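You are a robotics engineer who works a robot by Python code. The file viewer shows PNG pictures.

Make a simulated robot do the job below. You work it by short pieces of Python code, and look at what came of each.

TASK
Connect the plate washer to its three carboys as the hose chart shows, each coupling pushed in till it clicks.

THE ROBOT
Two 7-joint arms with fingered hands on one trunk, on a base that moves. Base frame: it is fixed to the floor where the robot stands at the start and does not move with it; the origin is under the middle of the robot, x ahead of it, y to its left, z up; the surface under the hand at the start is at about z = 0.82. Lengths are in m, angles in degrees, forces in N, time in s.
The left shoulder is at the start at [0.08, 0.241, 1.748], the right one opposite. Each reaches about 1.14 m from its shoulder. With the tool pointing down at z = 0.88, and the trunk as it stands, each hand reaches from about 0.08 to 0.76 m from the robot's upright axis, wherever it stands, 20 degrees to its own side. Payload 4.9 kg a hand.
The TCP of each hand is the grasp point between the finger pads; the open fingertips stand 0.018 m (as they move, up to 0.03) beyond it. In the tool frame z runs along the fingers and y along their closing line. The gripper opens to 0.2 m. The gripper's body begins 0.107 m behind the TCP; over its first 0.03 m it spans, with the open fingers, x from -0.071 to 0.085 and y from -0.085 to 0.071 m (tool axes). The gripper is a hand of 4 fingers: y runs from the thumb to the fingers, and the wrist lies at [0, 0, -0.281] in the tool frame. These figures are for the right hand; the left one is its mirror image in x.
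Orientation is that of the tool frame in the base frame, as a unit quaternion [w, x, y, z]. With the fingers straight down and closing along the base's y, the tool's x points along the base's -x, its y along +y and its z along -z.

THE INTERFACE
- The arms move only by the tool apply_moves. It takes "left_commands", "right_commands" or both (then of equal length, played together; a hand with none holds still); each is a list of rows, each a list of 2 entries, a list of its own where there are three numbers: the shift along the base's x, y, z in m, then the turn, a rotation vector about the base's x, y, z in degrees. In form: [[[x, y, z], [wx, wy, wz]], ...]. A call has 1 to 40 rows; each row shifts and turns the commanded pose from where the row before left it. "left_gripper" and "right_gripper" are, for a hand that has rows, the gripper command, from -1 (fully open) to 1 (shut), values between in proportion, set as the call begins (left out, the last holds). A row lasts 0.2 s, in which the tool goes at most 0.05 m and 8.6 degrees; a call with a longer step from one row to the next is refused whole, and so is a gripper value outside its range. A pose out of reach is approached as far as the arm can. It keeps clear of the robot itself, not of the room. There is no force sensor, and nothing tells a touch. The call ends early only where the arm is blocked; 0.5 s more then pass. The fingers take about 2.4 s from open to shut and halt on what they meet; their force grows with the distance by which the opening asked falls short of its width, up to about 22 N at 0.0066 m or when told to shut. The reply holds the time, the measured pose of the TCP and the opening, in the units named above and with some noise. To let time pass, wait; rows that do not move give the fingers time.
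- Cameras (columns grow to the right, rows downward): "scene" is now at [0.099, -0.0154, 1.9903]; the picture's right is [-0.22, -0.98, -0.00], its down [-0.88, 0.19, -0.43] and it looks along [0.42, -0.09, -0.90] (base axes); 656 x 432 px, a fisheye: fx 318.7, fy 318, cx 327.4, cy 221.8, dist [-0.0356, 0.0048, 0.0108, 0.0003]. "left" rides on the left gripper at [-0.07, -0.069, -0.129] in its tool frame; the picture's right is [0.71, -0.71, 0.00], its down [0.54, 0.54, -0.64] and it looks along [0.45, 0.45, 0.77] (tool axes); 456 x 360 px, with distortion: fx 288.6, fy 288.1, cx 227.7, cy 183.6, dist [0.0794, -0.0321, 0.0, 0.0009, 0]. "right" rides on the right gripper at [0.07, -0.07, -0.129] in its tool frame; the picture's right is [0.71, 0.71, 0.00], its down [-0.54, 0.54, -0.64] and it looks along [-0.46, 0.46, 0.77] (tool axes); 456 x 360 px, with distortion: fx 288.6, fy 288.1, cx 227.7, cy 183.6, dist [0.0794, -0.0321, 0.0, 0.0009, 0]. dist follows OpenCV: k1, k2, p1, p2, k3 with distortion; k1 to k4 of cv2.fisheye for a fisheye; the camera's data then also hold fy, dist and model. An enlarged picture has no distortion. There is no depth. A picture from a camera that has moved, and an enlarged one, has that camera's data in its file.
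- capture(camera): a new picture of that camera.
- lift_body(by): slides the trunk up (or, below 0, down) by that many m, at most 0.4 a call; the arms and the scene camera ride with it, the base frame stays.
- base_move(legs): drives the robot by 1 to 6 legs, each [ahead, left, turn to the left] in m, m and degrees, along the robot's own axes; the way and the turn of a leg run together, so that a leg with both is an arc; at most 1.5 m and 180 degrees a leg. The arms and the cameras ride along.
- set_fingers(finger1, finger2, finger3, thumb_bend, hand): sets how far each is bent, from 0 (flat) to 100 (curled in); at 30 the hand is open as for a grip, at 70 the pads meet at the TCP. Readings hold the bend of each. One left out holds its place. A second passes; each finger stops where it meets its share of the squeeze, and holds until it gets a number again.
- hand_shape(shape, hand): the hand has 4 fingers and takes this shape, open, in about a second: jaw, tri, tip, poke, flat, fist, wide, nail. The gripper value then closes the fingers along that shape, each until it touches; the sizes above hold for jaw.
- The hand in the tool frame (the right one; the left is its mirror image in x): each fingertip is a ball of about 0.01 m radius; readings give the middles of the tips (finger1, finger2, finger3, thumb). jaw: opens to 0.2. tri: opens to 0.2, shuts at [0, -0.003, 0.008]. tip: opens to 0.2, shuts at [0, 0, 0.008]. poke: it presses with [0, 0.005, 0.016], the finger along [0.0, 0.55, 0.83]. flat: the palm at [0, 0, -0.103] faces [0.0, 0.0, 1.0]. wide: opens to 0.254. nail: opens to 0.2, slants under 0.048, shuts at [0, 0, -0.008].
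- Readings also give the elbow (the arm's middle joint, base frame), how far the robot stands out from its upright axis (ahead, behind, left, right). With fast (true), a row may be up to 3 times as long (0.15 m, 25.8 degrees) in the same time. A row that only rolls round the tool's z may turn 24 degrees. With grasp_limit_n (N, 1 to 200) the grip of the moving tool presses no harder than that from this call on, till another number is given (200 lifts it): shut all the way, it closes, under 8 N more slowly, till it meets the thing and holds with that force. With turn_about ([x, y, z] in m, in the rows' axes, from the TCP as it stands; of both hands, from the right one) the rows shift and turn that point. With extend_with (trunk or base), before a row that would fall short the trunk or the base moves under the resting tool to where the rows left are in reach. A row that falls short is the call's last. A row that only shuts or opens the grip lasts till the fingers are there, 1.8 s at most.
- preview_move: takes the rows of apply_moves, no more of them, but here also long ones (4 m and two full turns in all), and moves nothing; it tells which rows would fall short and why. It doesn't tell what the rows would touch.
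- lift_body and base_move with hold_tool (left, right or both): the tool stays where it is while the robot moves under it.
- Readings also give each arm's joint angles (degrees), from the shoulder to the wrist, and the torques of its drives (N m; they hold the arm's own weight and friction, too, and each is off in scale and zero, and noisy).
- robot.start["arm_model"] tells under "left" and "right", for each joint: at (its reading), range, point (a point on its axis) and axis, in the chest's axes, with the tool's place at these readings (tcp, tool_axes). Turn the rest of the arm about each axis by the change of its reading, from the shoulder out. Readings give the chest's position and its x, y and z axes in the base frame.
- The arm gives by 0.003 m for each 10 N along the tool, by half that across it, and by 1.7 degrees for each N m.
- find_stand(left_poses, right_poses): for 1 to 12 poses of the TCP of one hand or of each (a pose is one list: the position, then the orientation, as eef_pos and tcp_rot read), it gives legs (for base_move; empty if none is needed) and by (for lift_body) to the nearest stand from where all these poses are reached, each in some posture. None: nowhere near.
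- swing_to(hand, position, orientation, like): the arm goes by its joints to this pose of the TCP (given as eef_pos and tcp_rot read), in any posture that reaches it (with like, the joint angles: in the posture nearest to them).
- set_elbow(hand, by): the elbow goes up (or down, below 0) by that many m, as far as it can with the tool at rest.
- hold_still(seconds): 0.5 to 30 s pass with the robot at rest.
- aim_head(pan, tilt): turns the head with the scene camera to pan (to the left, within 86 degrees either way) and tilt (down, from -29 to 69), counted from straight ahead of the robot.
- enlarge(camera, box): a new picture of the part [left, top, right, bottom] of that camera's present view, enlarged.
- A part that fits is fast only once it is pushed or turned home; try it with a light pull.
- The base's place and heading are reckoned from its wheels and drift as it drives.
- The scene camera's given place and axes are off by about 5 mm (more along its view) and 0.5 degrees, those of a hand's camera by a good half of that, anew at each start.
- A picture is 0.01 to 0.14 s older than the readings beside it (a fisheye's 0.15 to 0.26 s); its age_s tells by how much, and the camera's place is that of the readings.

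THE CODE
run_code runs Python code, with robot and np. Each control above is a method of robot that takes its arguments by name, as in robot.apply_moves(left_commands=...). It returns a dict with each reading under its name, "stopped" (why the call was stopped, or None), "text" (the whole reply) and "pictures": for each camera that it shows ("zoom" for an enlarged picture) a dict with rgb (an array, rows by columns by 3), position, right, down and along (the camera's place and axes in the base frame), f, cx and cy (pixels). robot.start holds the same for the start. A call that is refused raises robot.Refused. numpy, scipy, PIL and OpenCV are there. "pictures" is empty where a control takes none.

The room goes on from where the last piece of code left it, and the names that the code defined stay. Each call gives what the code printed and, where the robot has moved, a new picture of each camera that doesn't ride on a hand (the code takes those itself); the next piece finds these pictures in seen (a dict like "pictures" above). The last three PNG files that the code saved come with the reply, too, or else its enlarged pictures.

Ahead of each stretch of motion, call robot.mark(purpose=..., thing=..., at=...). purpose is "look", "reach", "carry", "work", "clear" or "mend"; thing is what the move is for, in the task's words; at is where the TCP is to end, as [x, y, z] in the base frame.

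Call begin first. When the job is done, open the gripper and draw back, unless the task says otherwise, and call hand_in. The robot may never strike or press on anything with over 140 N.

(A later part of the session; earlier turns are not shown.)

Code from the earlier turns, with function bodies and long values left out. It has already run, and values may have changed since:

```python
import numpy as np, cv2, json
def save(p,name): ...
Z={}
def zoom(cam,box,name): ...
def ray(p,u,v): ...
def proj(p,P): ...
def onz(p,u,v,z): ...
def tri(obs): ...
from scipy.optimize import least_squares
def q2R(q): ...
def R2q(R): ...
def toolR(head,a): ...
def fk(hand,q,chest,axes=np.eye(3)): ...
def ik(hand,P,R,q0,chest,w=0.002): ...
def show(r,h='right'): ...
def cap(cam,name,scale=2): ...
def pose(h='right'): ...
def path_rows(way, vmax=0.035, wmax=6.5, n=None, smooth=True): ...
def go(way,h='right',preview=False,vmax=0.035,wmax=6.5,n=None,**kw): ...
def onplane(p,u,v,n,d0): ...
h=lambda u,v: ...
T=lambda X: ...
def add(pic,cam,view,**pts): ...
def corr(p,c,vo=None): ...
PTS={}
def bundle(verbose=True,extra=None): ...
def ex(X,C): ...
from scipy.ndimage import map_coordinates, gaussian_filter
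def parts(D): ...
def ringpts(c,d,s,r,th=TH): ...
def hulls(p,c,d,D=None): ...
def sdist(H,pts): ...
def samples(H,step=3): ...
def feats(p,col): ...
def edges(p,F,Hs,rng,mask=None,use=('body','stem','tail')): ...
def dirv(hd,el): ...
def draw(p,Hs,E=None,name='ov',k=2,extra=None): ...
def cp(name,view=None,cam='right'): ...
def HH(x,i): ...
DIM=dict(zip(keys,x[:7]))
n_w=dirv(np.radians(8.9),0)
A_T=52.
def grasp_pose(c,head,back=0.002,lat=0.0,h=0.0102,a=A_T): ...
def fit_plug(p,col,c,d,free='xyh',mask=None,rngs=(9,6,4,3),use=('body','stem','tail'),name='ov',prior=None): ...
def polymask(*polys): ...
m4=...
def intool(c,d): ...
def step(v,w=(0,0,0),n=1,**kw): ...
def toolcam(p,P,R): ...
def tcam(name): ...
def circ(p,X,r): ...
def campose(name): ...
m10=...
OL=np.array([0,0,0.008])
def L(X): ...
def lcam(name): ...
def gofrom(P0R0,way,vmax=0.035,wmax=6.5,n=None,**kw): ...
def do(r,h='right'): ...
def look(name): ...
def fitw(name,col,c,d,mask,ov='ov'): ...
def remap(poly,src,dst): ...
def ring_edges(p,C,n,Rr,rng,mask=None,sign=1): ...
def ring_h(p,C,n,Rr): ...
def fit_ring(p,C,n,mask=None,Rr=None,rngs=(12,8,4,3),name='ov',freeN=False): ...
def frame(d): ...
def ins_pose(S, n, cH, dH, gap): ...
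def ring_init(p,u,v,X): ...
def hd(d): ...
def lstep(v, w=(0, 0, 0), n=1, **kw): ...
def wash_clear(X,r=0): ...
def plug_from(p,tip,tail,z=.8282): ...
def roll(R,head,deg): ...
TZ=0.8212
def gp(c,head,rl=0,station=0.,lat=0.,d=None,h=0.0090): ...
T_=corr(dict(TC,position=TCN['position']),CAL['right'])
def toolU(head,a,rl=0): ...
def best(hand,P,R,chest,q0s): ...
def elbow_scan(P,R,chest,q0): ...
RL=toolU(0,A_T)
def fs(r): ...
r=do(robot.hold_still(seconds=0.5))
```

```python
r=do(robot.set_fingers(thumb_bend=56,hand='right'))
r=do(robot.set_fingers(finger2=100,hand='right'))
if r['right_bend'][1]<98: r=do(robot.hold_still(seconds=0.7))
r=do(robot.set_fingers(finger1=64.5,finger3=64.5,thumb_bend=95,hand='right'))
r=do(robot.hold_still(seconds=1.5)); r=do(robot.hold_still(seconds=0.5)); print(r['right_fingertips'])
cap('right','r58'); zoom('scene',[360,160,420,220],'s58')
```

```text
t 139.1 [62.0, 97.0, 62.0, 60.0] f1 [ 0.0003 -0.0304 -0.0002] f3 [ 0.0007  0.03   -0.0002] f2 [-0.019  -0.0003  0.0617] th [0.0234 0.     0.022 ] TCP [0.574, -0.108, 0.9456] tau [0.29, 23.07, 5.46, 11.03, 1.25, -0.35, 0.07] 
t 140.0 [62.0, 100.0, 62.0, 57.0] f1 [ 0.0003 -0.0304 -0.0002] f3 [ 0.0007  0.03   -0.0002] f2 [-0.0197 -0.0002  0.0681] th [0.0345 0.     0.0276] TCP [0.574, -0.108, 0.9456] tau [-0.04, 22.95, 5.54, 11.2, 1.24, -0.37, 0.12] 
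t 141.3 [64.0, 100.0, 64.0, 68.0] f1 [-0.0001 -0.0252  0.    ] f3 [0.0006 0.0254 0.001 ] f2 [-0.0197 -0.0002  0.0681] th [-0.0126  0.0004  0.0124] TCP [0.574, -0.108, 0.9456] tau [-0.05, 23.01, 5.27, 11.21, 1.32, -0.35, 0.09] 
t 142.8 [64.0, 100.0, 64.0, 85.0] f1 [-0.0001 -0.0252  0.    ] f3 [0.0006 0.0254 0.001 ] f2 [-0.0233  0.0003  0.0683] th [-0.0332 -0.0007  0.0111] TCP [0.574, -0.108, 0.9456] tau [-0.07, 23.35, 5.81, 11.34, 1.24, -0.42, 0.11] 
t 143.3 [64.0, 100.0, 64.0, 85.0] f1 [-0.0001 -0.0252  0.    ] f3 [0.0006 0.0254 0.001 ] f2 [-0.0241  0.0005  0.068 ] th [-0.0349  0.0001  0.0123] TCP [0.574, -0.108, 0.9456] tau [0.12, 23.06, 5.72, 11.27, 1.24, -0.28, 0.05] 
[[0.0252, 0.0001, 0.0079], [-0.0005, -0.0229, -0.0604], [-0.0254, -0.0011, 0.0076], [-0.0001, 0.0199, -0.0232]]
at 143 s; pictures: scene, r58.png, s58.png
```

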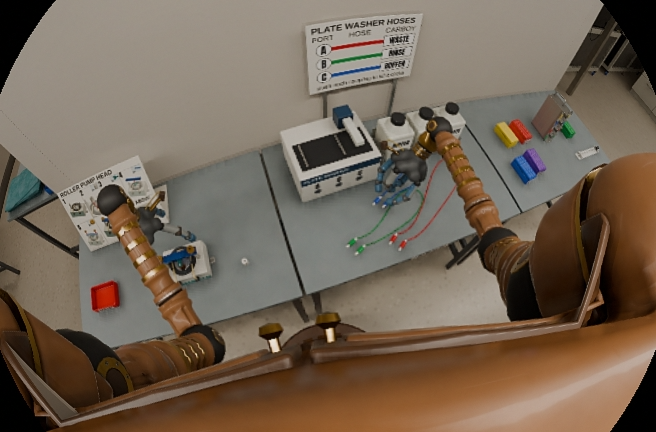

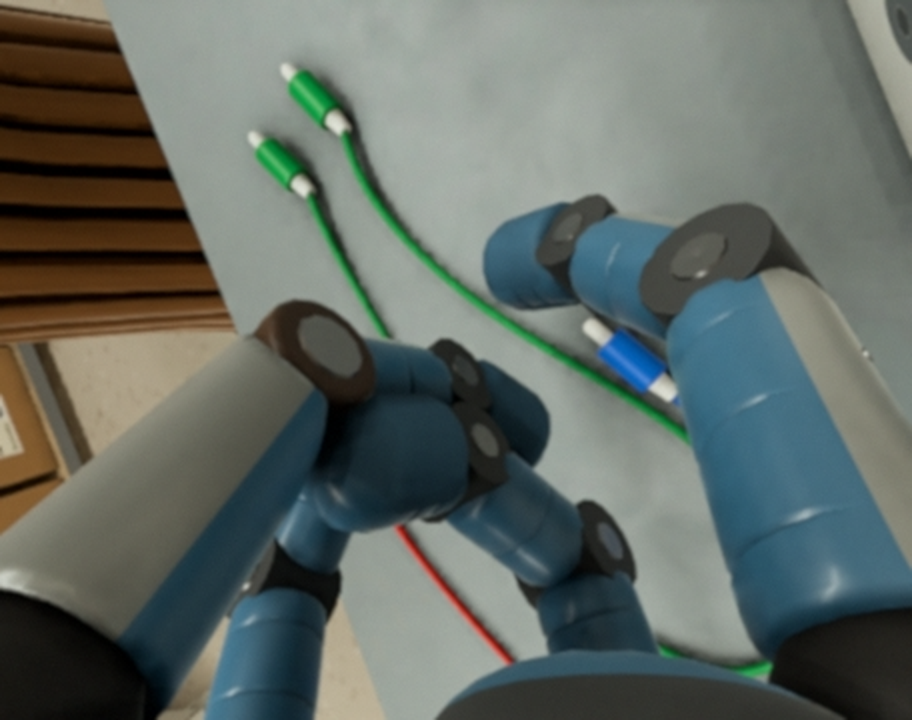

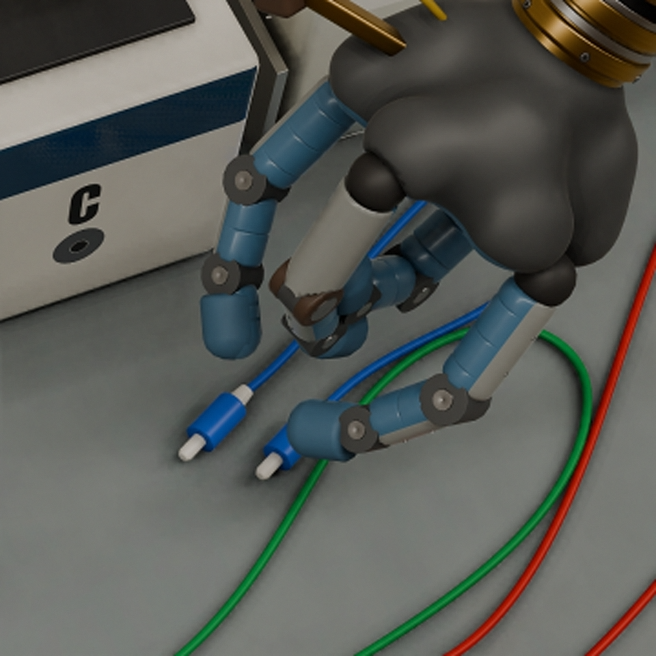

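```python
for n,uv in dict(thPIP=(330,343),thDIP=(462,370),f2DIP=(484,438),f2PIP=(606,540)).items(): print(n,L(onplane(T_,*h(*uv),[1,0,0],0.013)))
for n,uv in dict(f1PIP=(698,253),f1DIP=(567,229)).items(): print(n,L(onplane(T_,*h(*uv),[0,1,0],-0.012)))
print('cam',L(T_['position']))
zoom('right',[275,140,355,220],'r58b'); zoom('right',[110,20,200,110],'r58g')
pf=cp('r58'); c,d=plug_from(pf,h(586,320),h(675,398)); cb2,db2=fit_plug(cp('r58b'),'blue',c,d,name='ova')
c,d=plug_from(pf,h(283,66),h(345,132)); cg1,dg1=fit_plug(cp('r58g'),'green',c,d,name=None)
c,d=plug_from(pf,h(250,133),h(310,194)); cg2,dg2=fit_plug(cp('r58g'),'green',c,d,name=None)
s=cp('s58',None,'scene')
c,d=plug_from(s,(181,459),(249,388)); cb1s,db1=fit_plug(s,'blue',c,d,name=None)
s5=cp('s55',None,'scene'); c,d=plug_from(s5,(259,477),(324,405)); cb2s,db2s=fit_plug(s5,'blue',c,d,name=None)
XC=fit_ring(s,ring_init(s,78,245,PTS['C']),n_w,rngs=(6,4,3),name=None); print(onz(s,78,245,.8745))
print('b2 in b1 frame',(cb2s-cb1s)@frame(db1))
```

```text
thPIP [-0.0046 -0.013   0.0742]
thDIP [-0.0174 -0.013   0.0396]
f2DIP [-0.0321 -0.013   0.0485]
f2PIP [-0.0659 -0.013   0.0282]
f1PIP [-0.0267 -0.0643  0.0536]
f1DIP [-0.0055 -0.0459  0.0265]
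cam [-0.0307 -0.0693  0.1508]
fit [ 0.5962 -0.1406  0.8282] head 126.2 el 0.0 med 0.57 n 134
fit [0.4723 0.0241 0.8282] head 121.0 el 0.0 med 0.35 n 129
fit [0.4398 0.0023 0.8282] head 123.1 el 0.0 med 0.34 n 120
fit [ 0.617  -0.1071  0.8282] head 125.8 el 0.0 med 0.46 n 71
fit [ 0.5997 -0.1397  0.8282] head 126.0 el 0.0 med 0.26 n 72
ring [ 0.6982 -0.0564  0.8748] dhead 0.00 med 0.12 n 68 range 1.1680
[ 0.6986 -0.0565  0.8745]
b2 in b1 frame [-0.0163  0.0331  0.    ]
at 143 s; pictures: r58b.png, r58g.png, ova.png
```

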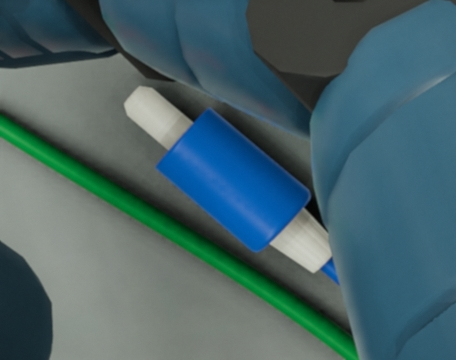

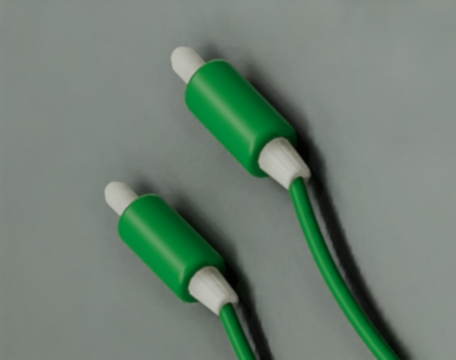

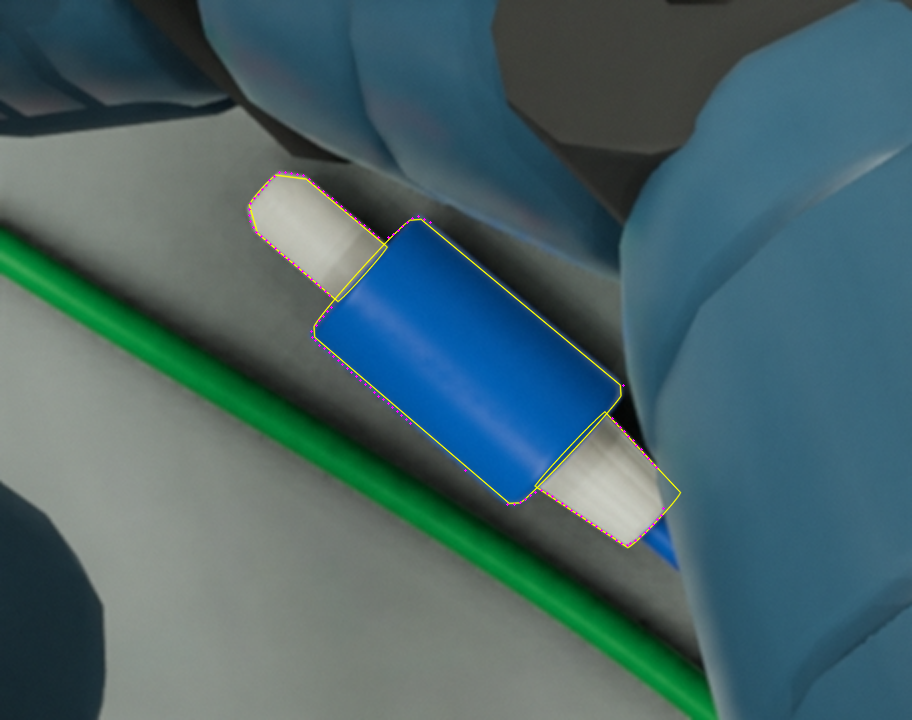

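```python
def gp(c,head,rl=0,station=0.,lat=0.,d=None,h=0.0100,a=None):
    R=toolU(head,a or A_T,rl); F=frame(d if d is not None else dirv(np.radians(head),0))
    O=np.array([c[0],c[1],TZ+h])+F@[station,lat,0]; return O-R@OL,R
cb1=cb1s+(cb2-cb2s)
P1,R1=gp(cb1,115,-2,0.006,0,db1,h=0.034)
robot.mark(purpose='reach',thing='coupling of the blue hose',at=gp(cb1,115,-2,0.006,0,db1)[0].tolist())
r=do(robot.set_fingers(finger1=65.7,finger3=65.7,hand='right'))
P,R=campose('r58')
r=gofrom((P,R),[(P1+[-0.008,0,0.03],R1),(P1,R1)],vmax=0.02); show(r)
cap('right','r59'); zoom('right',[170,90,320,240],'r59z'); zoom('scene',[350,150,420,220],'s59')
```

```text
t 144.3 [65.0, 100.0, 65.0, 85.0] f1 [-0.0005 -0.0222  0.0002] f3 [-0.0001  0.0222  0.    ] f2 [-0.0241  0.0005  0.068 ] th [-0.0344  0.0001  0.0107] TCP [0.574, -0.108, 0.9456] tau [0.23, 22.7, 5.78, 11.01, 1.24, -0.37, 0.07] 
t 146.2 [65.0, 100.0, 65.0, 86.0] f1 [-0.0005 -0.0222  0.0002] f3 [-0.0001  0.0222  0.    ] f2 [-0.0241  0.0005  0.068 ] th [-0.0347 -0.0005  0.0121] TCP [0.6133, -0.1075, 0.8645] tau [0.23, 27.44, 4.22, 9.6, 1.06, -0.52, 0.14] 
t 146.2 stopped None pos [0.6133, -0.1075, 0.8645] rot [-0.321, 0.922, 0.21, -0.053] bend [65.0, 100.0, 65.0, 86.0] open 0.0284
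 tips [[0.0222, 0.0003, 0.0075], [-0.0005, -0.0229, -0.0604], [-0.0222, 0.0001, 0.0079], [0.0005, 0.0199, -0.0229]]
 q [47.7, 36.3, -62.3, 49.5, 67.5, -89.6, 56.0] tau [0.23, 27.44, 4.22, 9.6, 1.06, -0.52, 0.14] chest [0.0044, 0.1952, 1.5983]
at 146 s; pictures: scene, r59.png, r59z.png, s59.png
```

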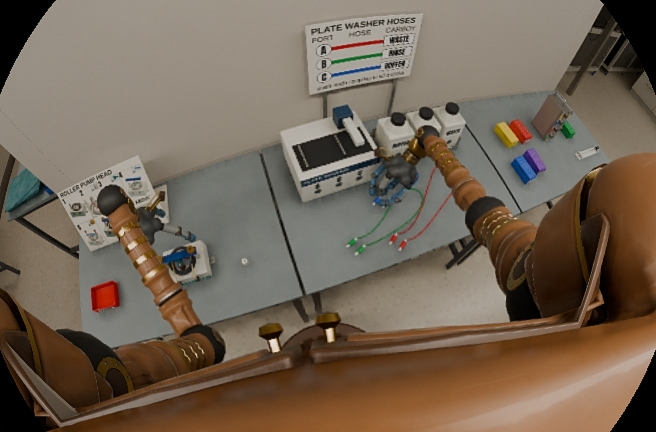

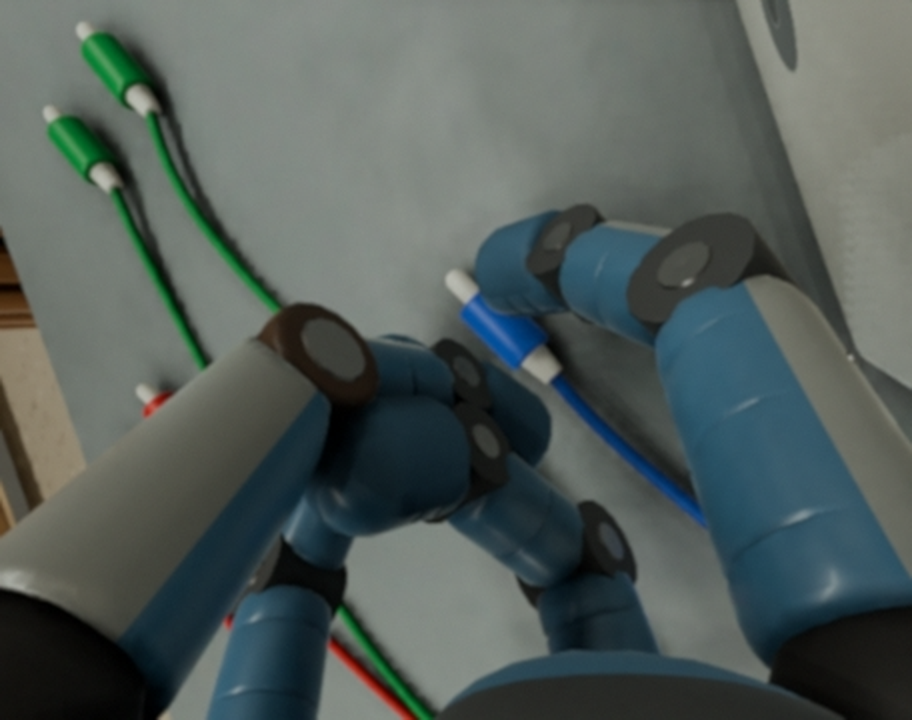

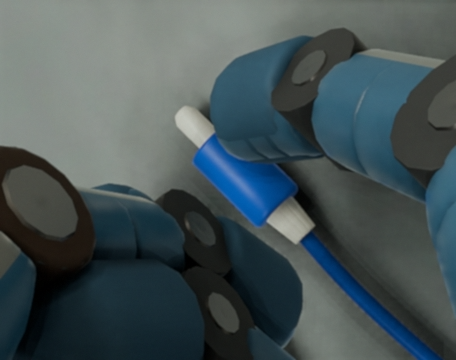

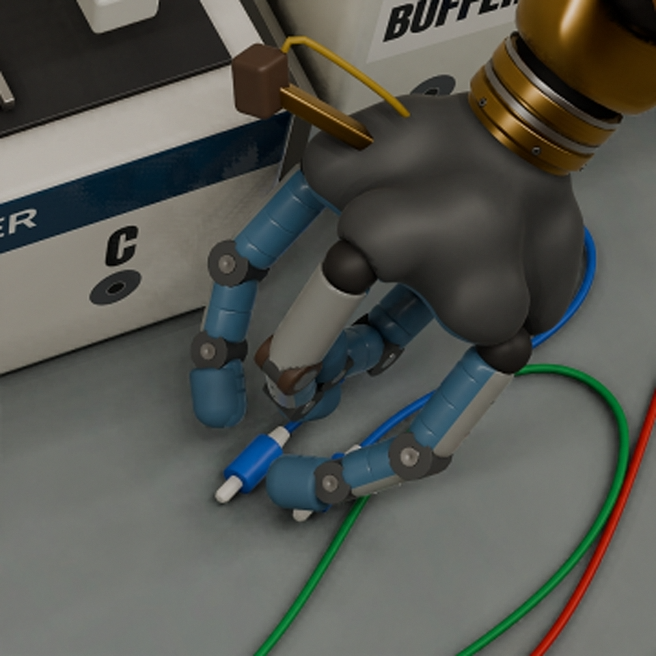

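```python
p=cp('r59z'); pf=cp('r59')
F1=[(208,85),(235,55),(300,35),(330,160),(250,165),(218,145)]
c,d=plug_from(p,(180,108),(305,236)); cb1,db1=fit_plug(p,'blue',c,d,mask=polymask(F1))
P,R=campose('r59z'); print('TCP',P,'cam',p['position'])
e=[onz(pf,*h(u,v),0.83) for u,v in [(738,10),(790,160),(850,345)]]; print([((x-p['position'])@n_w).round(4) for x in e],e)
o,dd=ray(pf,*h(779,20)); X=o+dd*(0.8745-o[2])/dd[2]; print('ring',X,(X-p['position'])@n_w)
P1,R1=gp(cb1,115,-2,0.006,0,db1,h=0.0100)
PTS['C']=X-frame(n_w)[:,1]*((X-np.array([0.698,-0.0565,0.8745]))@frame(n_w)[:,1]); print(PTS['C'])
print([round(wash_clear(P1+R1@np.array(v),rr_),4) for v,rr_ in [([.065,0,-.05],.013),([.052,0,-.12],.02),([.037,.037,-.13],.022),([.037,-.037,-.13],.022),([.07,-.0695,-.129],.015)]])
```

```text
fit [ 0.6147 -0.1068  0.8282] head 125.6 el 0.0 med 0.51 n 102
TCP [ 0.6127 -0.1062  0.8628] cam [ 0.6815 -0.1029  1.0097]
[np.float64(0.0219), np.float64(0.022), np.float64(0.0207)] [array([ 0.6937, -0.0397,  0.83  ]), array([ 0.7001, -0.0794,  0.83  ]), array([ 0.7066, -0.1289,  0.83  ])]
ring [ 0.6969 -0.0598  0.8745] 0.021889483694021637
[ 0.6965 -0.0567  0.8745]
[np.float64(0.0074), np.float64(0.0066), np.float64(0.0362), np.float64(0.0226), np.float64(0.0072)]
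at 146 s; pictures: ov.png
```

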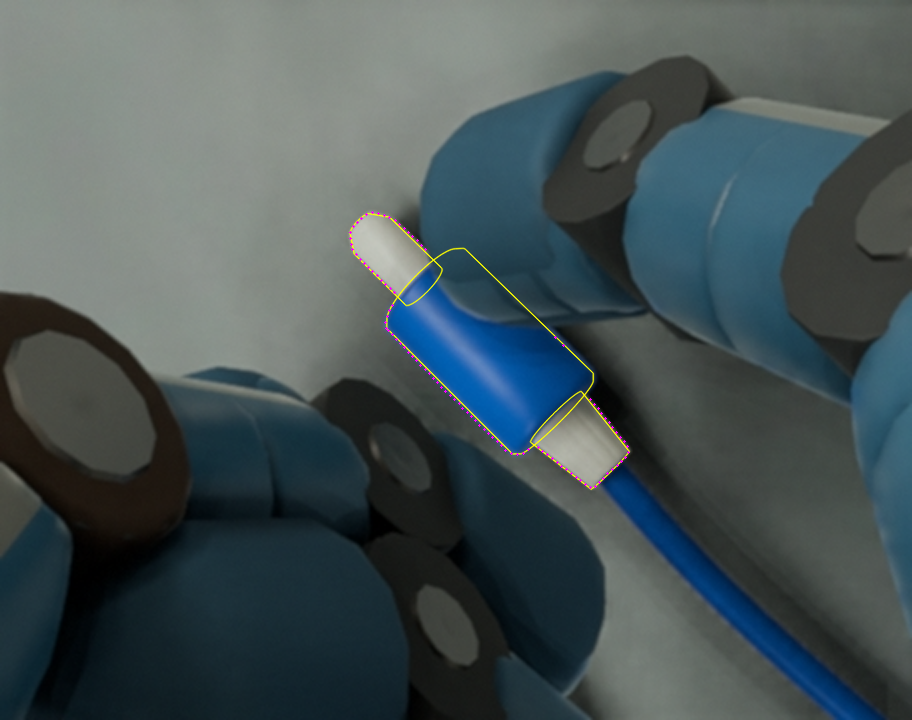

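```python
c_,d_=fit_plug(p,'blue',cb1,db1,free='xyzh',mask=polymask(F1),rngs=(4,3),name=None)
dz=np.clip((c_[2]-0.8284)*0.6,-0.002,0.002); print('dz',dz)
o,dd=ray(p,*proj(p,c_)); cb1=o+dd*(0.8282+dz-o[2])/dd[2]
P1,R1=gp(cb1,115,-2,0.0055,0,db1,h=0.0100+dz); P0,_=gp(cb1,115,-2,0.011,0,db1,h=0.018+dz)
r=gofrom((P,R),[(P0,R1),(P1,R1)],vmax=0.007,grasp_limit_n=6)
zoom('right',[170,90,320,240],'r60z'); print(campose('r60z')[0]-P1)
```

```text
fit [ 0.615  -0.1067  0.8291] head 125.7 el 0.0 med 0.56 n 101
dz 0.00040639367606993827
t 147.9 [65.0, 100.0, 65.0, 85.0] f1 [-0.0005 -0.0222  0.0002] f3 [0.0014 0.0224 0.0011] f2 [-0.0246  0.      0.0698] th [-0.0338  0.0009  0.0114] TCP [0.6154, -0.1076, 0.8389] tau [0.7, 28.43, 3.86, 8.39, 0.44, -0.23, 0.11] 
[ 0.0016 -0.0014  0.0002]
at 148 s; pictures: scene, r60z.png
```

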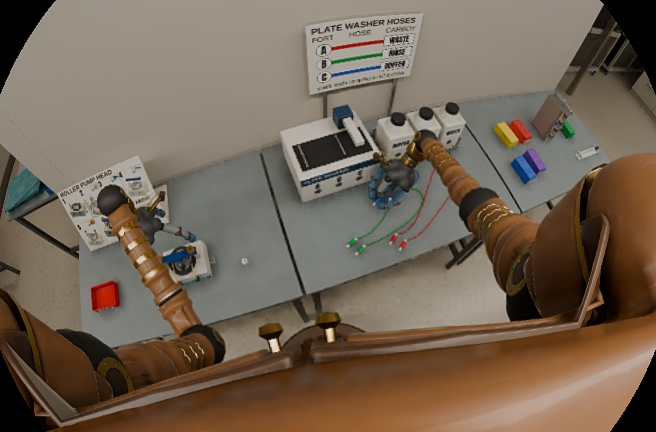

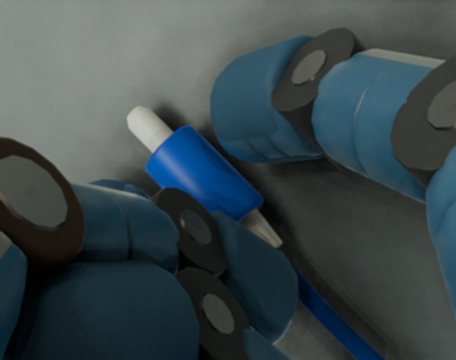

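```python
NST=[(75,180),(130,178),(158,190),(185,190),(212,208),(245,218),(290,255),(300,300),(280,360),(75,360)]
MH=polymask(NST,F1)
c1,d1=fit_plug(lcam('r60z'),'blue',[-.004,0.002,-.003],dirv(np.radians(10),0),free='xyh',mask=MH,rngs=(20,14,8,4),name=None)
c1,d1=fit_plug(lcam('r60z'),'blue',c1,d1,free='xyzhe',mask=MH,rngs=(4,3))
r=lstep([0,0,-0.001],[1.0,0,0])
r=do(robot.set_fingers(finger1=78,finger3=78,hand='right'))
r=do(robot.hold_still(seconds=0.6))
zoom('right',[170,90,320,240],'r61z')
```

```text
fit [-0.0052 -0.0005 -0.003 ] head 11.6 el 0.0 med 0.79 n 101
fit [-0.0072 -0.0043  0.0062] head 13.5 el -7.5 med 0.66 n 101
t 148.9 [65.0, 100.0, 66.0, 84.0] f1 [ 0.0013 -0.0218  0.0005] f3 [0.0009 0.0212 0.0017] f2 [-0.0248  0.0003  0.0694] th [-0.0342 -0.0001  0.0125] TCP [0.6147, -0.1089, 0.8373] tau [0.79, 27.66, 3.02, 7.96, 0.26, -0.43, 0.15] 
t 150.0 [66.0, 100.0, 68.0, 84.0] f1 [ 0.001  -0.0203  0.0009] f3 [-0.003   0.0171  0.0014] f2 [-0.0248  0.0003  0.0694] th [-0.0342 -0.0001  0.0125] TCP [0.6151, -0.109, 0.8373] tau [0.06, 27.13, 3.3, 7.33, 0.35, -0.54, 0.16] 
t 150.6 [66.0, 100.0, 69.0, 86.0] f1 [ 0.0012 -0.0202  0.0004] f3 [-0.0027  0.0146  0.002 ] f2 [-0.0248  0.0003  0.0694] th [-0.035  -0.      0.0133] TCP [0.6148, -0.109, 0.8372] tau [0.31, 28.57, 3.85, 7.33, 0.54, -0.52, 0.13]
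at 151 s; pictures: scene, ov.png, r61z.png
```

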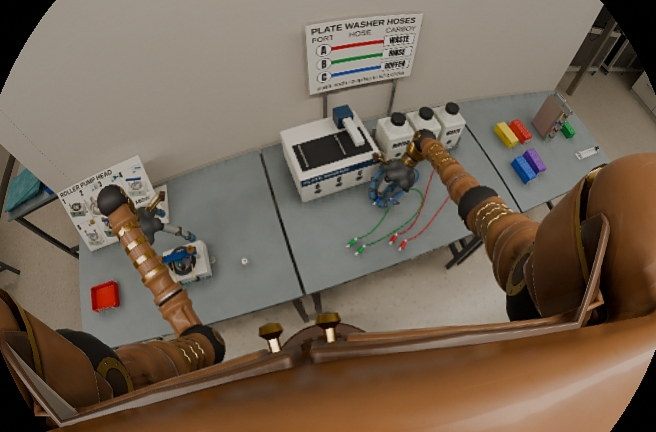

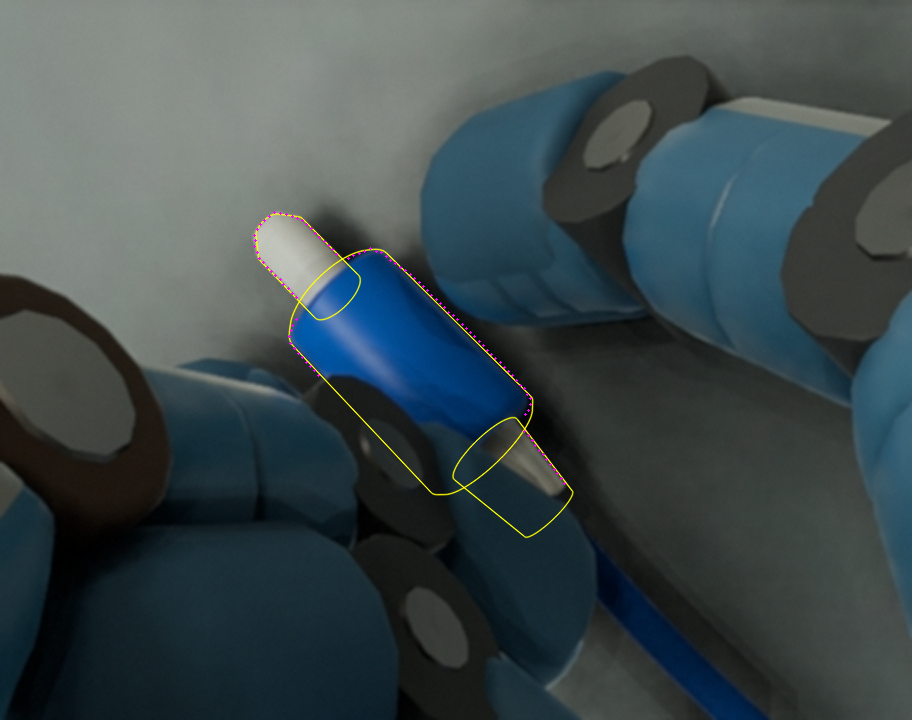

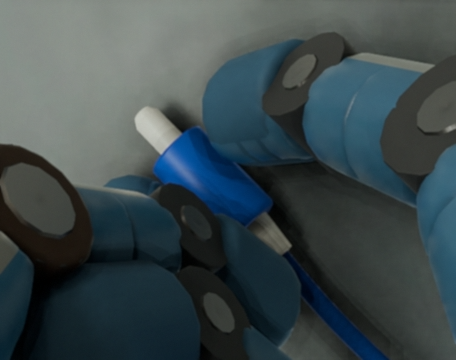

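```python
def feats(p,col):
    I=np.asarray(p['rgb']).astype(float); R,G,B=I[...,0],I[...,1],I[...,2]
    F={'blue':(B-R)*0.6+(B-G)*0.4,'green':G-R,'red':R-G}[col]
    return dict(body=gaussian_filter(F,.8),white=gaussian_filter(I.min(2),.8))
robot.mark(purpose='carry',thing='blue hose coupling to the BUFFER carboy',at=[0.755,-0.235,0.88])
r=do(robot.apply_moves(right_commands=[[[0,0,z],[0,0,0]] for z in (0.0005,0.0005,0.0005,0.0005,0.0005,0,0)]))
zoom('right',[170,90,320,240],'r62z')
```

```text
t 153.0 [65.0, 100.0, 70.0, 86.0] f1 [-0.0002 -0.0212 -0.0013] f3 [-0.0043  0.0149  0.0001] f2 [-0.0248  0.0003  0.0694] th [-0.035  -0.      0.0133] TCP [0.6146, -0.1063, 0.8413] tau [0.1, 29.43, 3.88, 9.2, 1.0, -0.72, 0.15]
at 153 s; pictures: scene, r62z.png
```

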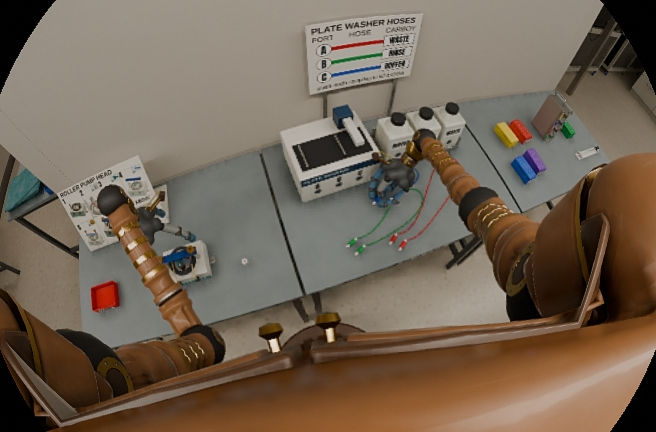

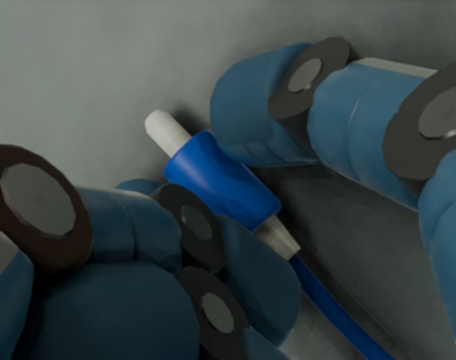

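```python
r=do(robot.apply_moves(right_commands=[[[x,y,z],[0,0,0]] for x,y,z in ((0,0,0.003),(0,0,0.005),(-.002,.002,0.008),(-.004,.004,0.008),(-.004,.004,0.005))]))
zoom('right',[170,90,320,240],'r63z')
r=do(robot.hold_still(seconds=1.5))
zoom('right',[170,90,320,240],'r64z'); zoom('scene',[350,160,420,230],'s64')
```

```text
t 154.5 [65.0, 100.0, 70.0, 85.0] f1 [-0.0002 -0.0212 -0.0013] f3 [-0.0043  0.0149  0.0001] f2 [-0.0249  0.0008  0.0697] th [-0.035  -0.0001  0.0133] TCP [0.6044, -0.0964, 0.8689] tau [-0.49, 27.39, 5.22, 9.35, 1.22, -0.64, 0.08] 
t 156.0 [65.0, 100.0, 70.0, 84.0] f1 [-0.0002 -0.0212 -0.0013] f3 [-0.0043  0.0149  0.0001] f2 [-0.0248 -0.0003  0.071 ] th [-0.0349 -0.0003  0.014 ] TCP [0.6045, -0.0967, 0.869] tau [0.12, 27.07, 5.2, 9.84, 1.12, -0.6, 0.15]
at 156 s; pictures: scene, r63z.png, r64z.png, s64.png
```

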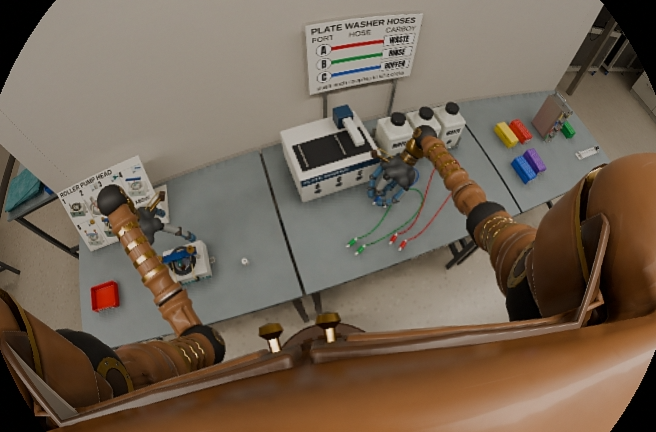

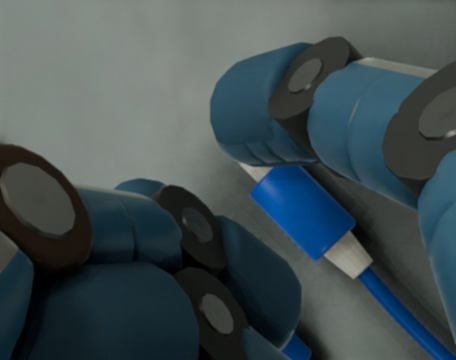

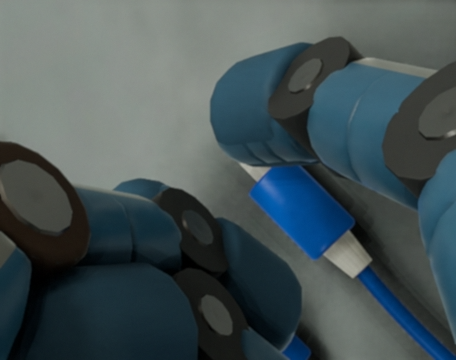

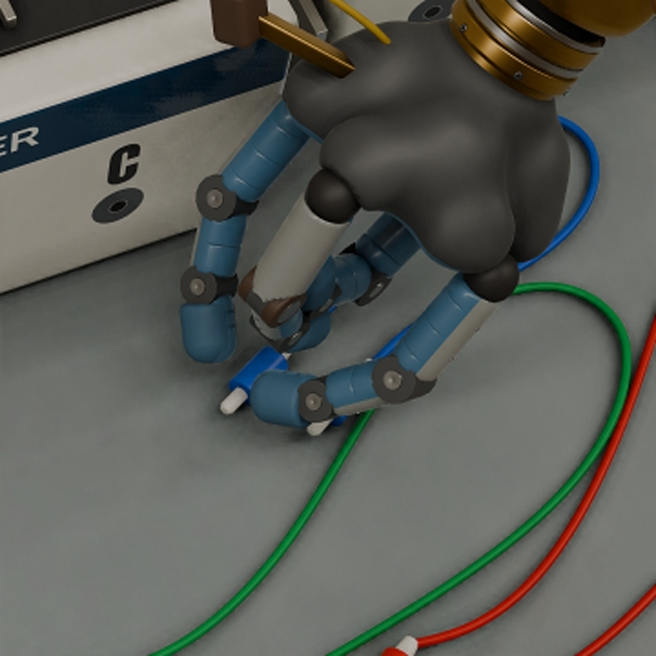

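```python
robot.mark(purpose='mend',thing='coupling of the blue hose',at=P1.tolist())
r=do(robot.set_fingers(finger1=65.5,finger3=65.5,hand='right'))
zoom('right',[170,90,320,240],'r65z'); p=cp('r65z')
c,d=fit_plug(p,'blue',cb1+[0.003,0.001,0],db1,mask=polymask(F1,NST),rngs=(14,9,6,4,3))
c_,d_=fit_plug(p,'blue',c,d,free='xyzh',mask=polymask(F1,NST),rngs=(4,3),name=None)
print(campose('r65z')[0])
```

```text
t 156.9 [65.0, 100.0, 65.0, 85.0] f1 [ 0.0009 -0.0218 -0.0007] f3 [-0.0007  0.0228 -0.0008] f2 [-0.0248 -0.0003  0.071 ] th [-0.0349 -0.0003  0.014 ] TCP [0.6045, -0.0967, 0.869] tau [-0.06, 27.37, 5.22, 10.29, 1.12, -0.61, 0.11] 
fit [ 0.6178 -0.1097  0.8286] head 125.6 el 0.0 med 0.50 n 111
fit [ 0.6187 -0.1089  0.8325] head 125.4 el 0.0 med 0.12 n 107
[ 0.6036 -0.0967  0.8688]
at 157 s; pictures: scene, r65z.png, ov.png
```

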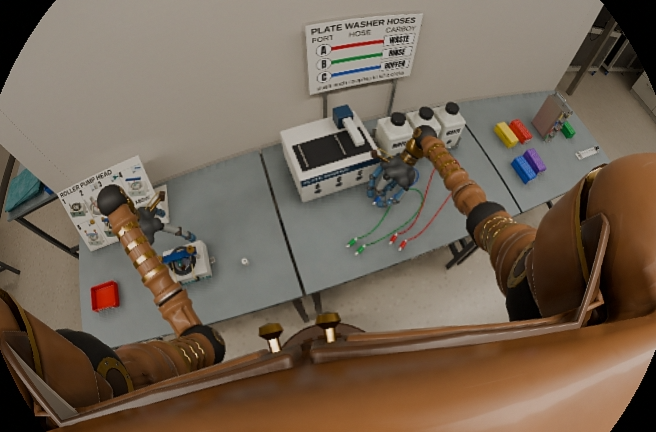

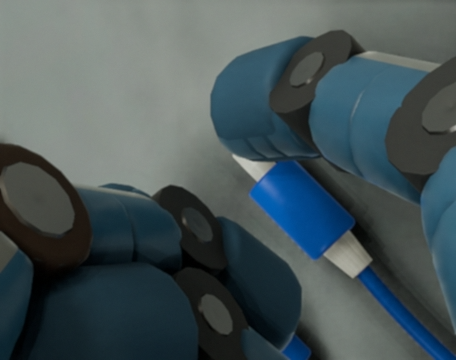

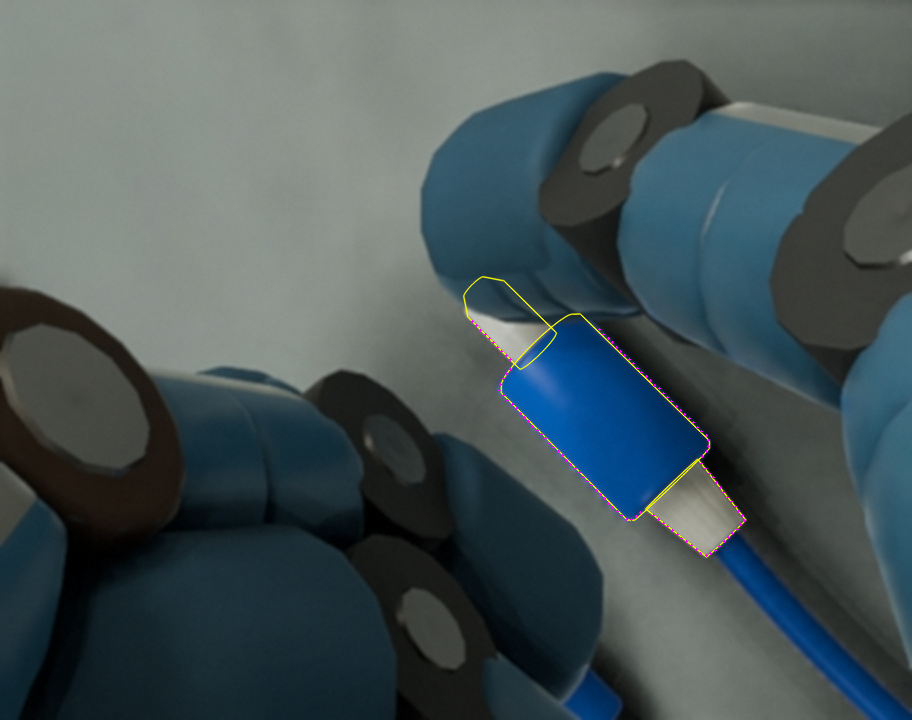

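```python
items=[('r3_green','r3',[.4764,.0261,123.1],'green',None),('r2_green','r2',[.4437,.0045,123.2],'green',None),('r2_blue','r2',[.6211,-.0355,112.8],'blue',None),('r2_blue','r2',[.5842,-.051,112.6],'blue',None),
 ('r58b',None,[.5962,-.1406,126.2],'blue',polymask([(312,130),(345,60),(456,0),(456,360),(350,360),(328,250)])),('r38y',None,[.5939,-.1274,119.5],'blue',None),('r59z',None,[.6147,-.1068,125.6],'blue',polymask(F1)),('r10z',None,[.5747,-.0575,116.5],'blue',m10),('r4z',None,[.5841,-.0504,112.5],'blue',m4)]
keys=list(DIM); x=[DIM[k] for k in keys]
for it in items: x+=[it[2][0],it[2][1],np.radians(it[2][2])/50,0.8285]
x=np.array(x); cams=[cp(i[0],i[1]) for i in items]; FF=[feats(Z[i[0]],i[3]) for i in items]
def HH(x,i): y=x[7+4*i:11+4*i]; return hulls(cams[i],np.array([y[0],y[1],y[3]]),dirv(y[2]*50,0),dict(zip(keys,x[:7])))
for rng in [4,3]:
    E=[edges(cams[i],FF[i],HH(x,i),rng,items[i][4]) for i in range(len(items))]
    def f(x):
        o=[]
        for i in range(len(items)):
            H=HH(x,i); o+=[sdist(H[k],e) for k,e in E[i].items()]
        return np.r_[np.concatenate(o),(x[10::4]-0.8287)/0.002]
    s=least_squares(f,x,x_scale=1e-4,loss='soft_l1',f_scale=.5,max_nfev=20); x=s.x
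print({k:round(float(v),5) for k,v in zip(keys,x[:7])},np.median(np.abs(s.fun))); print(x[10::4])
DIM=dict(zip(keys,x[:7])); LTIP=DIM['Lb']/2+DIM['Ls']
c_,d_=fit_plug(p,'blue',c,d,free='xyzh',mask=polymask(F1,NST),rngs=(4,3),name=None)
c1,d1=fit_plug(lcam('r60z'),'blue',[-.005,0,-.003],dirv(np.radians(11),0),free='xyzhe',mask=MH,rngs=(8,4,3))
```

```text
{'Lb': 0.02594, 'Rb': 0.00785, 'Ls': 0.01304, 'Rs': 0.00363, 'Lt': 0.01027, 'Rt0': 0.00488, 'Rt1': 0.0036} 0.2461312076697677
[0.8279 0.829  0.8271 0.8279 0.8299 0.8292 0.8292 0.8279 0.8285]
fit [ 0.6182 -0.1095  0.8302] head 125.5 el 0.0 med 0.04 n 111
fit [-0.0059 -0.0011 -0.0008] head 11.3 el -1.4 med 0.25 n 105
at 157 s; pictures: ov.png
```

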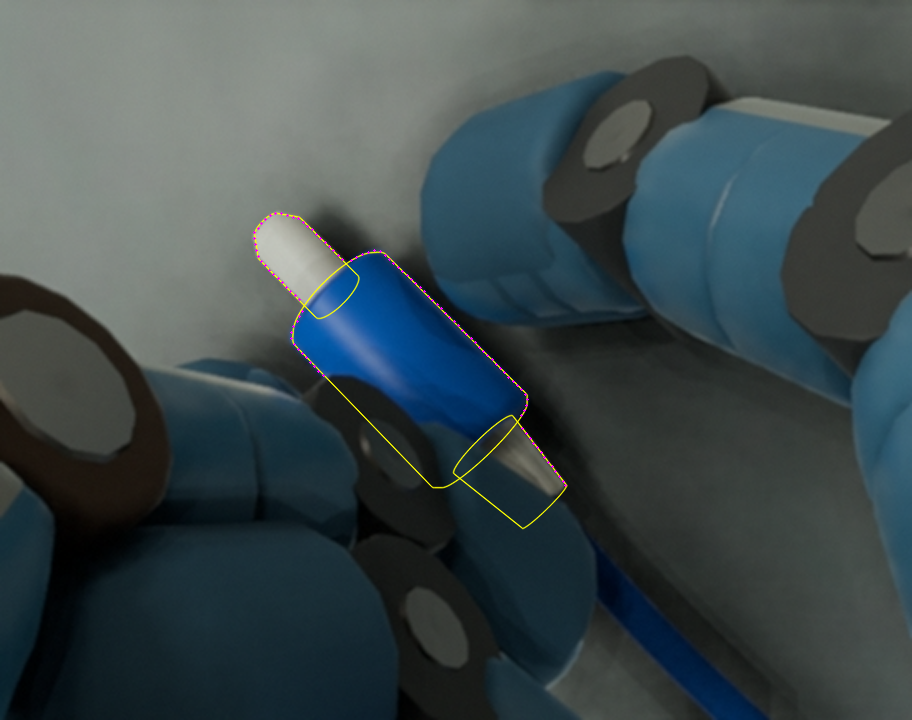

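```python
cb1,db1=c_,d_
P,R=campose('r65z')
P1,R1=gp(cb1,113,-1,0.005,0.0015,db1,h=cb1[2]+0.0012-TZ); P0=P1+db1*0.005+[0,0,0.009]
print([round(wash_clear(P1+R1@np.array(v),rr_),4) for v,rr_ in [([.065,0,-.05],.013),([.052,0,-.12],.02),([.07,-.0695,-.129],.015)]])
r=gofrom((P,R),[(P0,R1),(P1,R1)],vmax=0.008,grasp_limit_n=12)
zoom('right',[170,90,320,240],'r66z')
c1,d1=fit_plug(lcam('r66z'),'blue',[-.005,-.002,-.001],dirv(np.radians(12),0),free='xyzh',mask=MH,rngs=(14,8,4,3),name=None)
r=do(robot.set_fingers(finger1=78,finger3=78,hand='right'))
r=do(robot.hold_still(seconds=0.5))
zoom('right',[170,90,320,240],'r67z')
```

```text
[np.float64(0.005), np.float64(0.0093), np.float64(0.0028)]
t 158.8 [65.0, 100.0, 65.0, 86.0] f1 [-0.0003 -0.0226 -0.0005] f3 [0.0009 0.0219 0.    ] f2 [-0.0247 -0.0005  0.0713] th [-0.0367 -0.0003  0.0113] TCP [0.6171, -0.1114, 0.838] tau [0.61, 28.53, 3.78, 8.68, 0.76, -0.47, 0.06] 
fit [-0.0045 -0.0019 -0.0025] head 13.0 el 0.0 med 0.25 n 102
t 160.1 [70.0, 100.0, 69.0, 88.0] f1 [-0.0011 -0.0144  0.0022] f3 [-0.0013  0.0164  0.0013] f2 [-0.0278  0.0006  0.0705] th [-0.0372 -0.0002  0.0122] TCP [0.6172, -0.1109, 0.837] tau [-0.29, 29.75, 4.55, 8.72, 1.12, -0.59, 0.12] 
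t 160.7 [70.0, 100.0, 70.0, 86.0] f1 [-0.0011 -0.0144  0.0022] f3 [-0.0027  0.0155  0.0021] f2 [-0.0268  0.0002  0.0722] th [-0.037   0.0001  0.0123] TCP [0.6173, -0.1109, 0.8371] tau [-0.16, 29.97, 4.01, 8.66, 1.08, -0.61, 0.09]
at 161 s; pictures: scene, r66z.png, r67z.png
```

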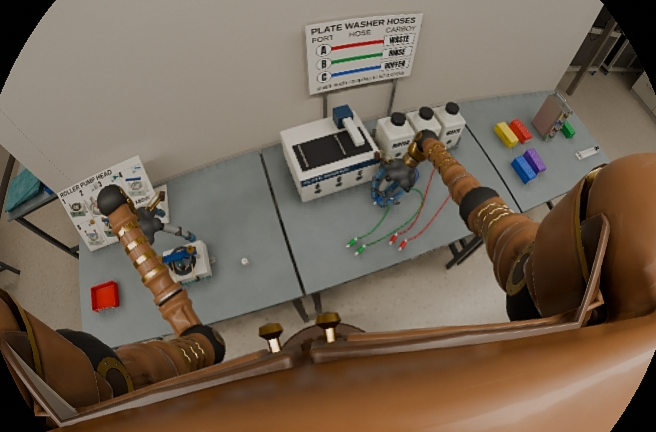

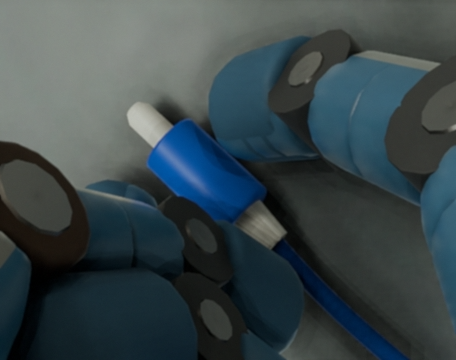

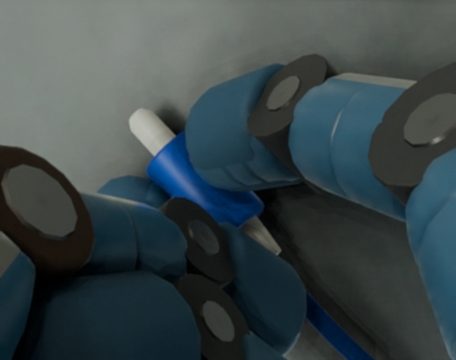

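```python
F1c=[(184,120),(195,98),(230,75),(280,62),(320,185),(240,195),(205,185),(187,160)]
NST2=[(75,190),(100,182),(150,175),(170,195),(200,205),(218,222),(250,228),(295,268),(305,310),(280,360),(75,360)]
MC=polymask(NST2,F1c)
c1,d1=fit_plug(lcam('r67z'),'blue',c1,d1,free='xyh',mask=MC,rngs=(14,8,4),name=None)
c1,d1=fit_plug(lcam('r67z'),'blue',c1,d1,free='xyzhe',mask=MC,rngs=(4,3))
```

```text
fit [-0.0065  0.0002 -0.0025] head 9.0 el 0.0 med 0.24 n 64
fit [-0.0069 -0.0006 -0.0007] head 9.3 el -1.2 med 0.19 n 65
at 161 s; pictures: ov.png
```

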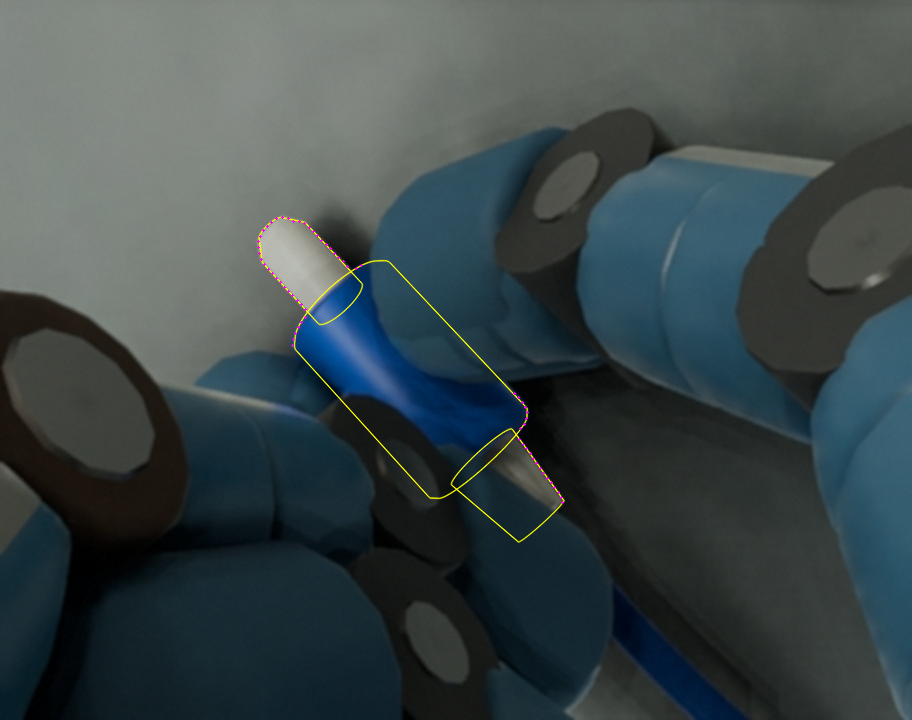

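```python
robot.mark(purpose='carry',thing='blue hose coupling to the BUFFER carboy',at=[0.755,-0.235,0.88])
r=do(robot.apply_moves(right_commands=[[[x,y,z],[0,0,0]] for x,y,z in ((0,0,0.003),(0,0,0.005),(-.003,.002,0.007),(-.005,.003,0.007),(-.004,.003,0.004))]))
zoom('right',[170,90,320,240],'r68z')
r=do(robot.hold_still(seconds=1.0))
zoom('right',[170,90,320,240],'r69z')
```

```text
t 162.0 [72.0, 100.0, 72.0, 88.0] f1 [-0.002  -0.0096  0.0034] f3 [-0.0047  0.0088  0.0046] f2 [-0.0264 -0.0001  0.0703] th [-0.0371  0.0003  0.0126] TCP [0.6041, -0.1024, 0.8644] tau [-0.28, 27.49, 5.54, 9.76, 1.32, -0.58, 0.08] 
t 163.0 [72.0, 100.0, 72.0, 89.0] f1 [-0.002  -0.0096  0.0034] f3 [-0.0047  0.0088  0.0046] f2 [-0.0276  0.      0.0707] th [-0.0371 -0.0002  0.0111] TCP [0.6044, -0.1025, 0.8644] tau [0.03, 27.33, 5.35, 10.07, 1.17, -0.53, 0.16]
at 163 s; pictures: scene, r68z.png, r69z.png
```

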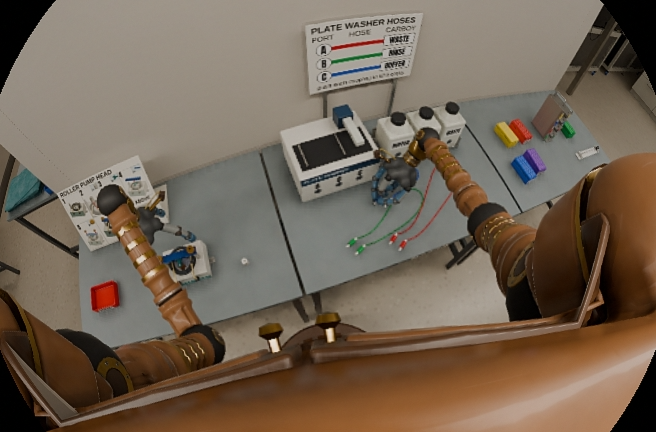

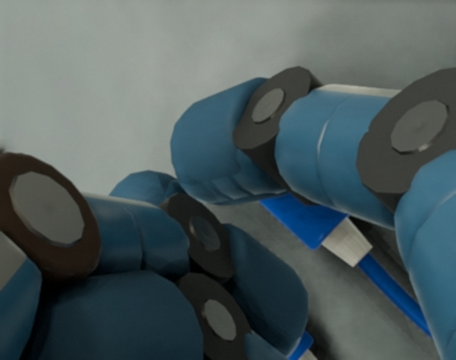

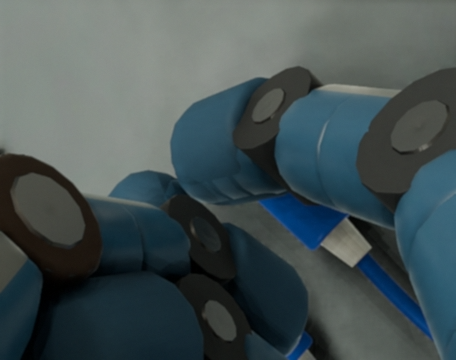

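```python
p=cp('r69z'); mm=polymask([(170,140),(190,105),(265,75),(420,90),(420,240),(340,215),(280,198),(215,206),(180,185)])
c,d=plug_from(p,(245,170),(362,258)); 
c=onz(p,362,258,.8285)+dirv(np.radians(124),0)*0.0233
c,d=fit_plug(p,'blue',c,dirv(np.radians(124),0),mask=mm,use=('body','tail'),rngs=(10,6,4,3))
p0=cp('r67z'); c0,d0=fit_plug(p0,'blue',campose('r67z')[0]+campose('r67z')[1]@(RL.T@c1+OL),campose('r67z')[1]@RL.T@d1,mask=MC,rngs=(4,3),name=None)
print('moved (fwd,left)',(c-c0)@frame(d0))
zoom('scene',[345,150,435,240],'s69')
```

```text
fit [ 0.6181 -0.1141  0.8285] head 126.2 el 0.0 med 0.25 n 59
fit [ 0.6191 -0.1125  0.8293] head 122.5 el -1.2 med 0.25 n 63
moved (fwd,left) [-0.0008  0.0018 -0.0009]
at 163 s; pictures: ov.png, s69.png
```

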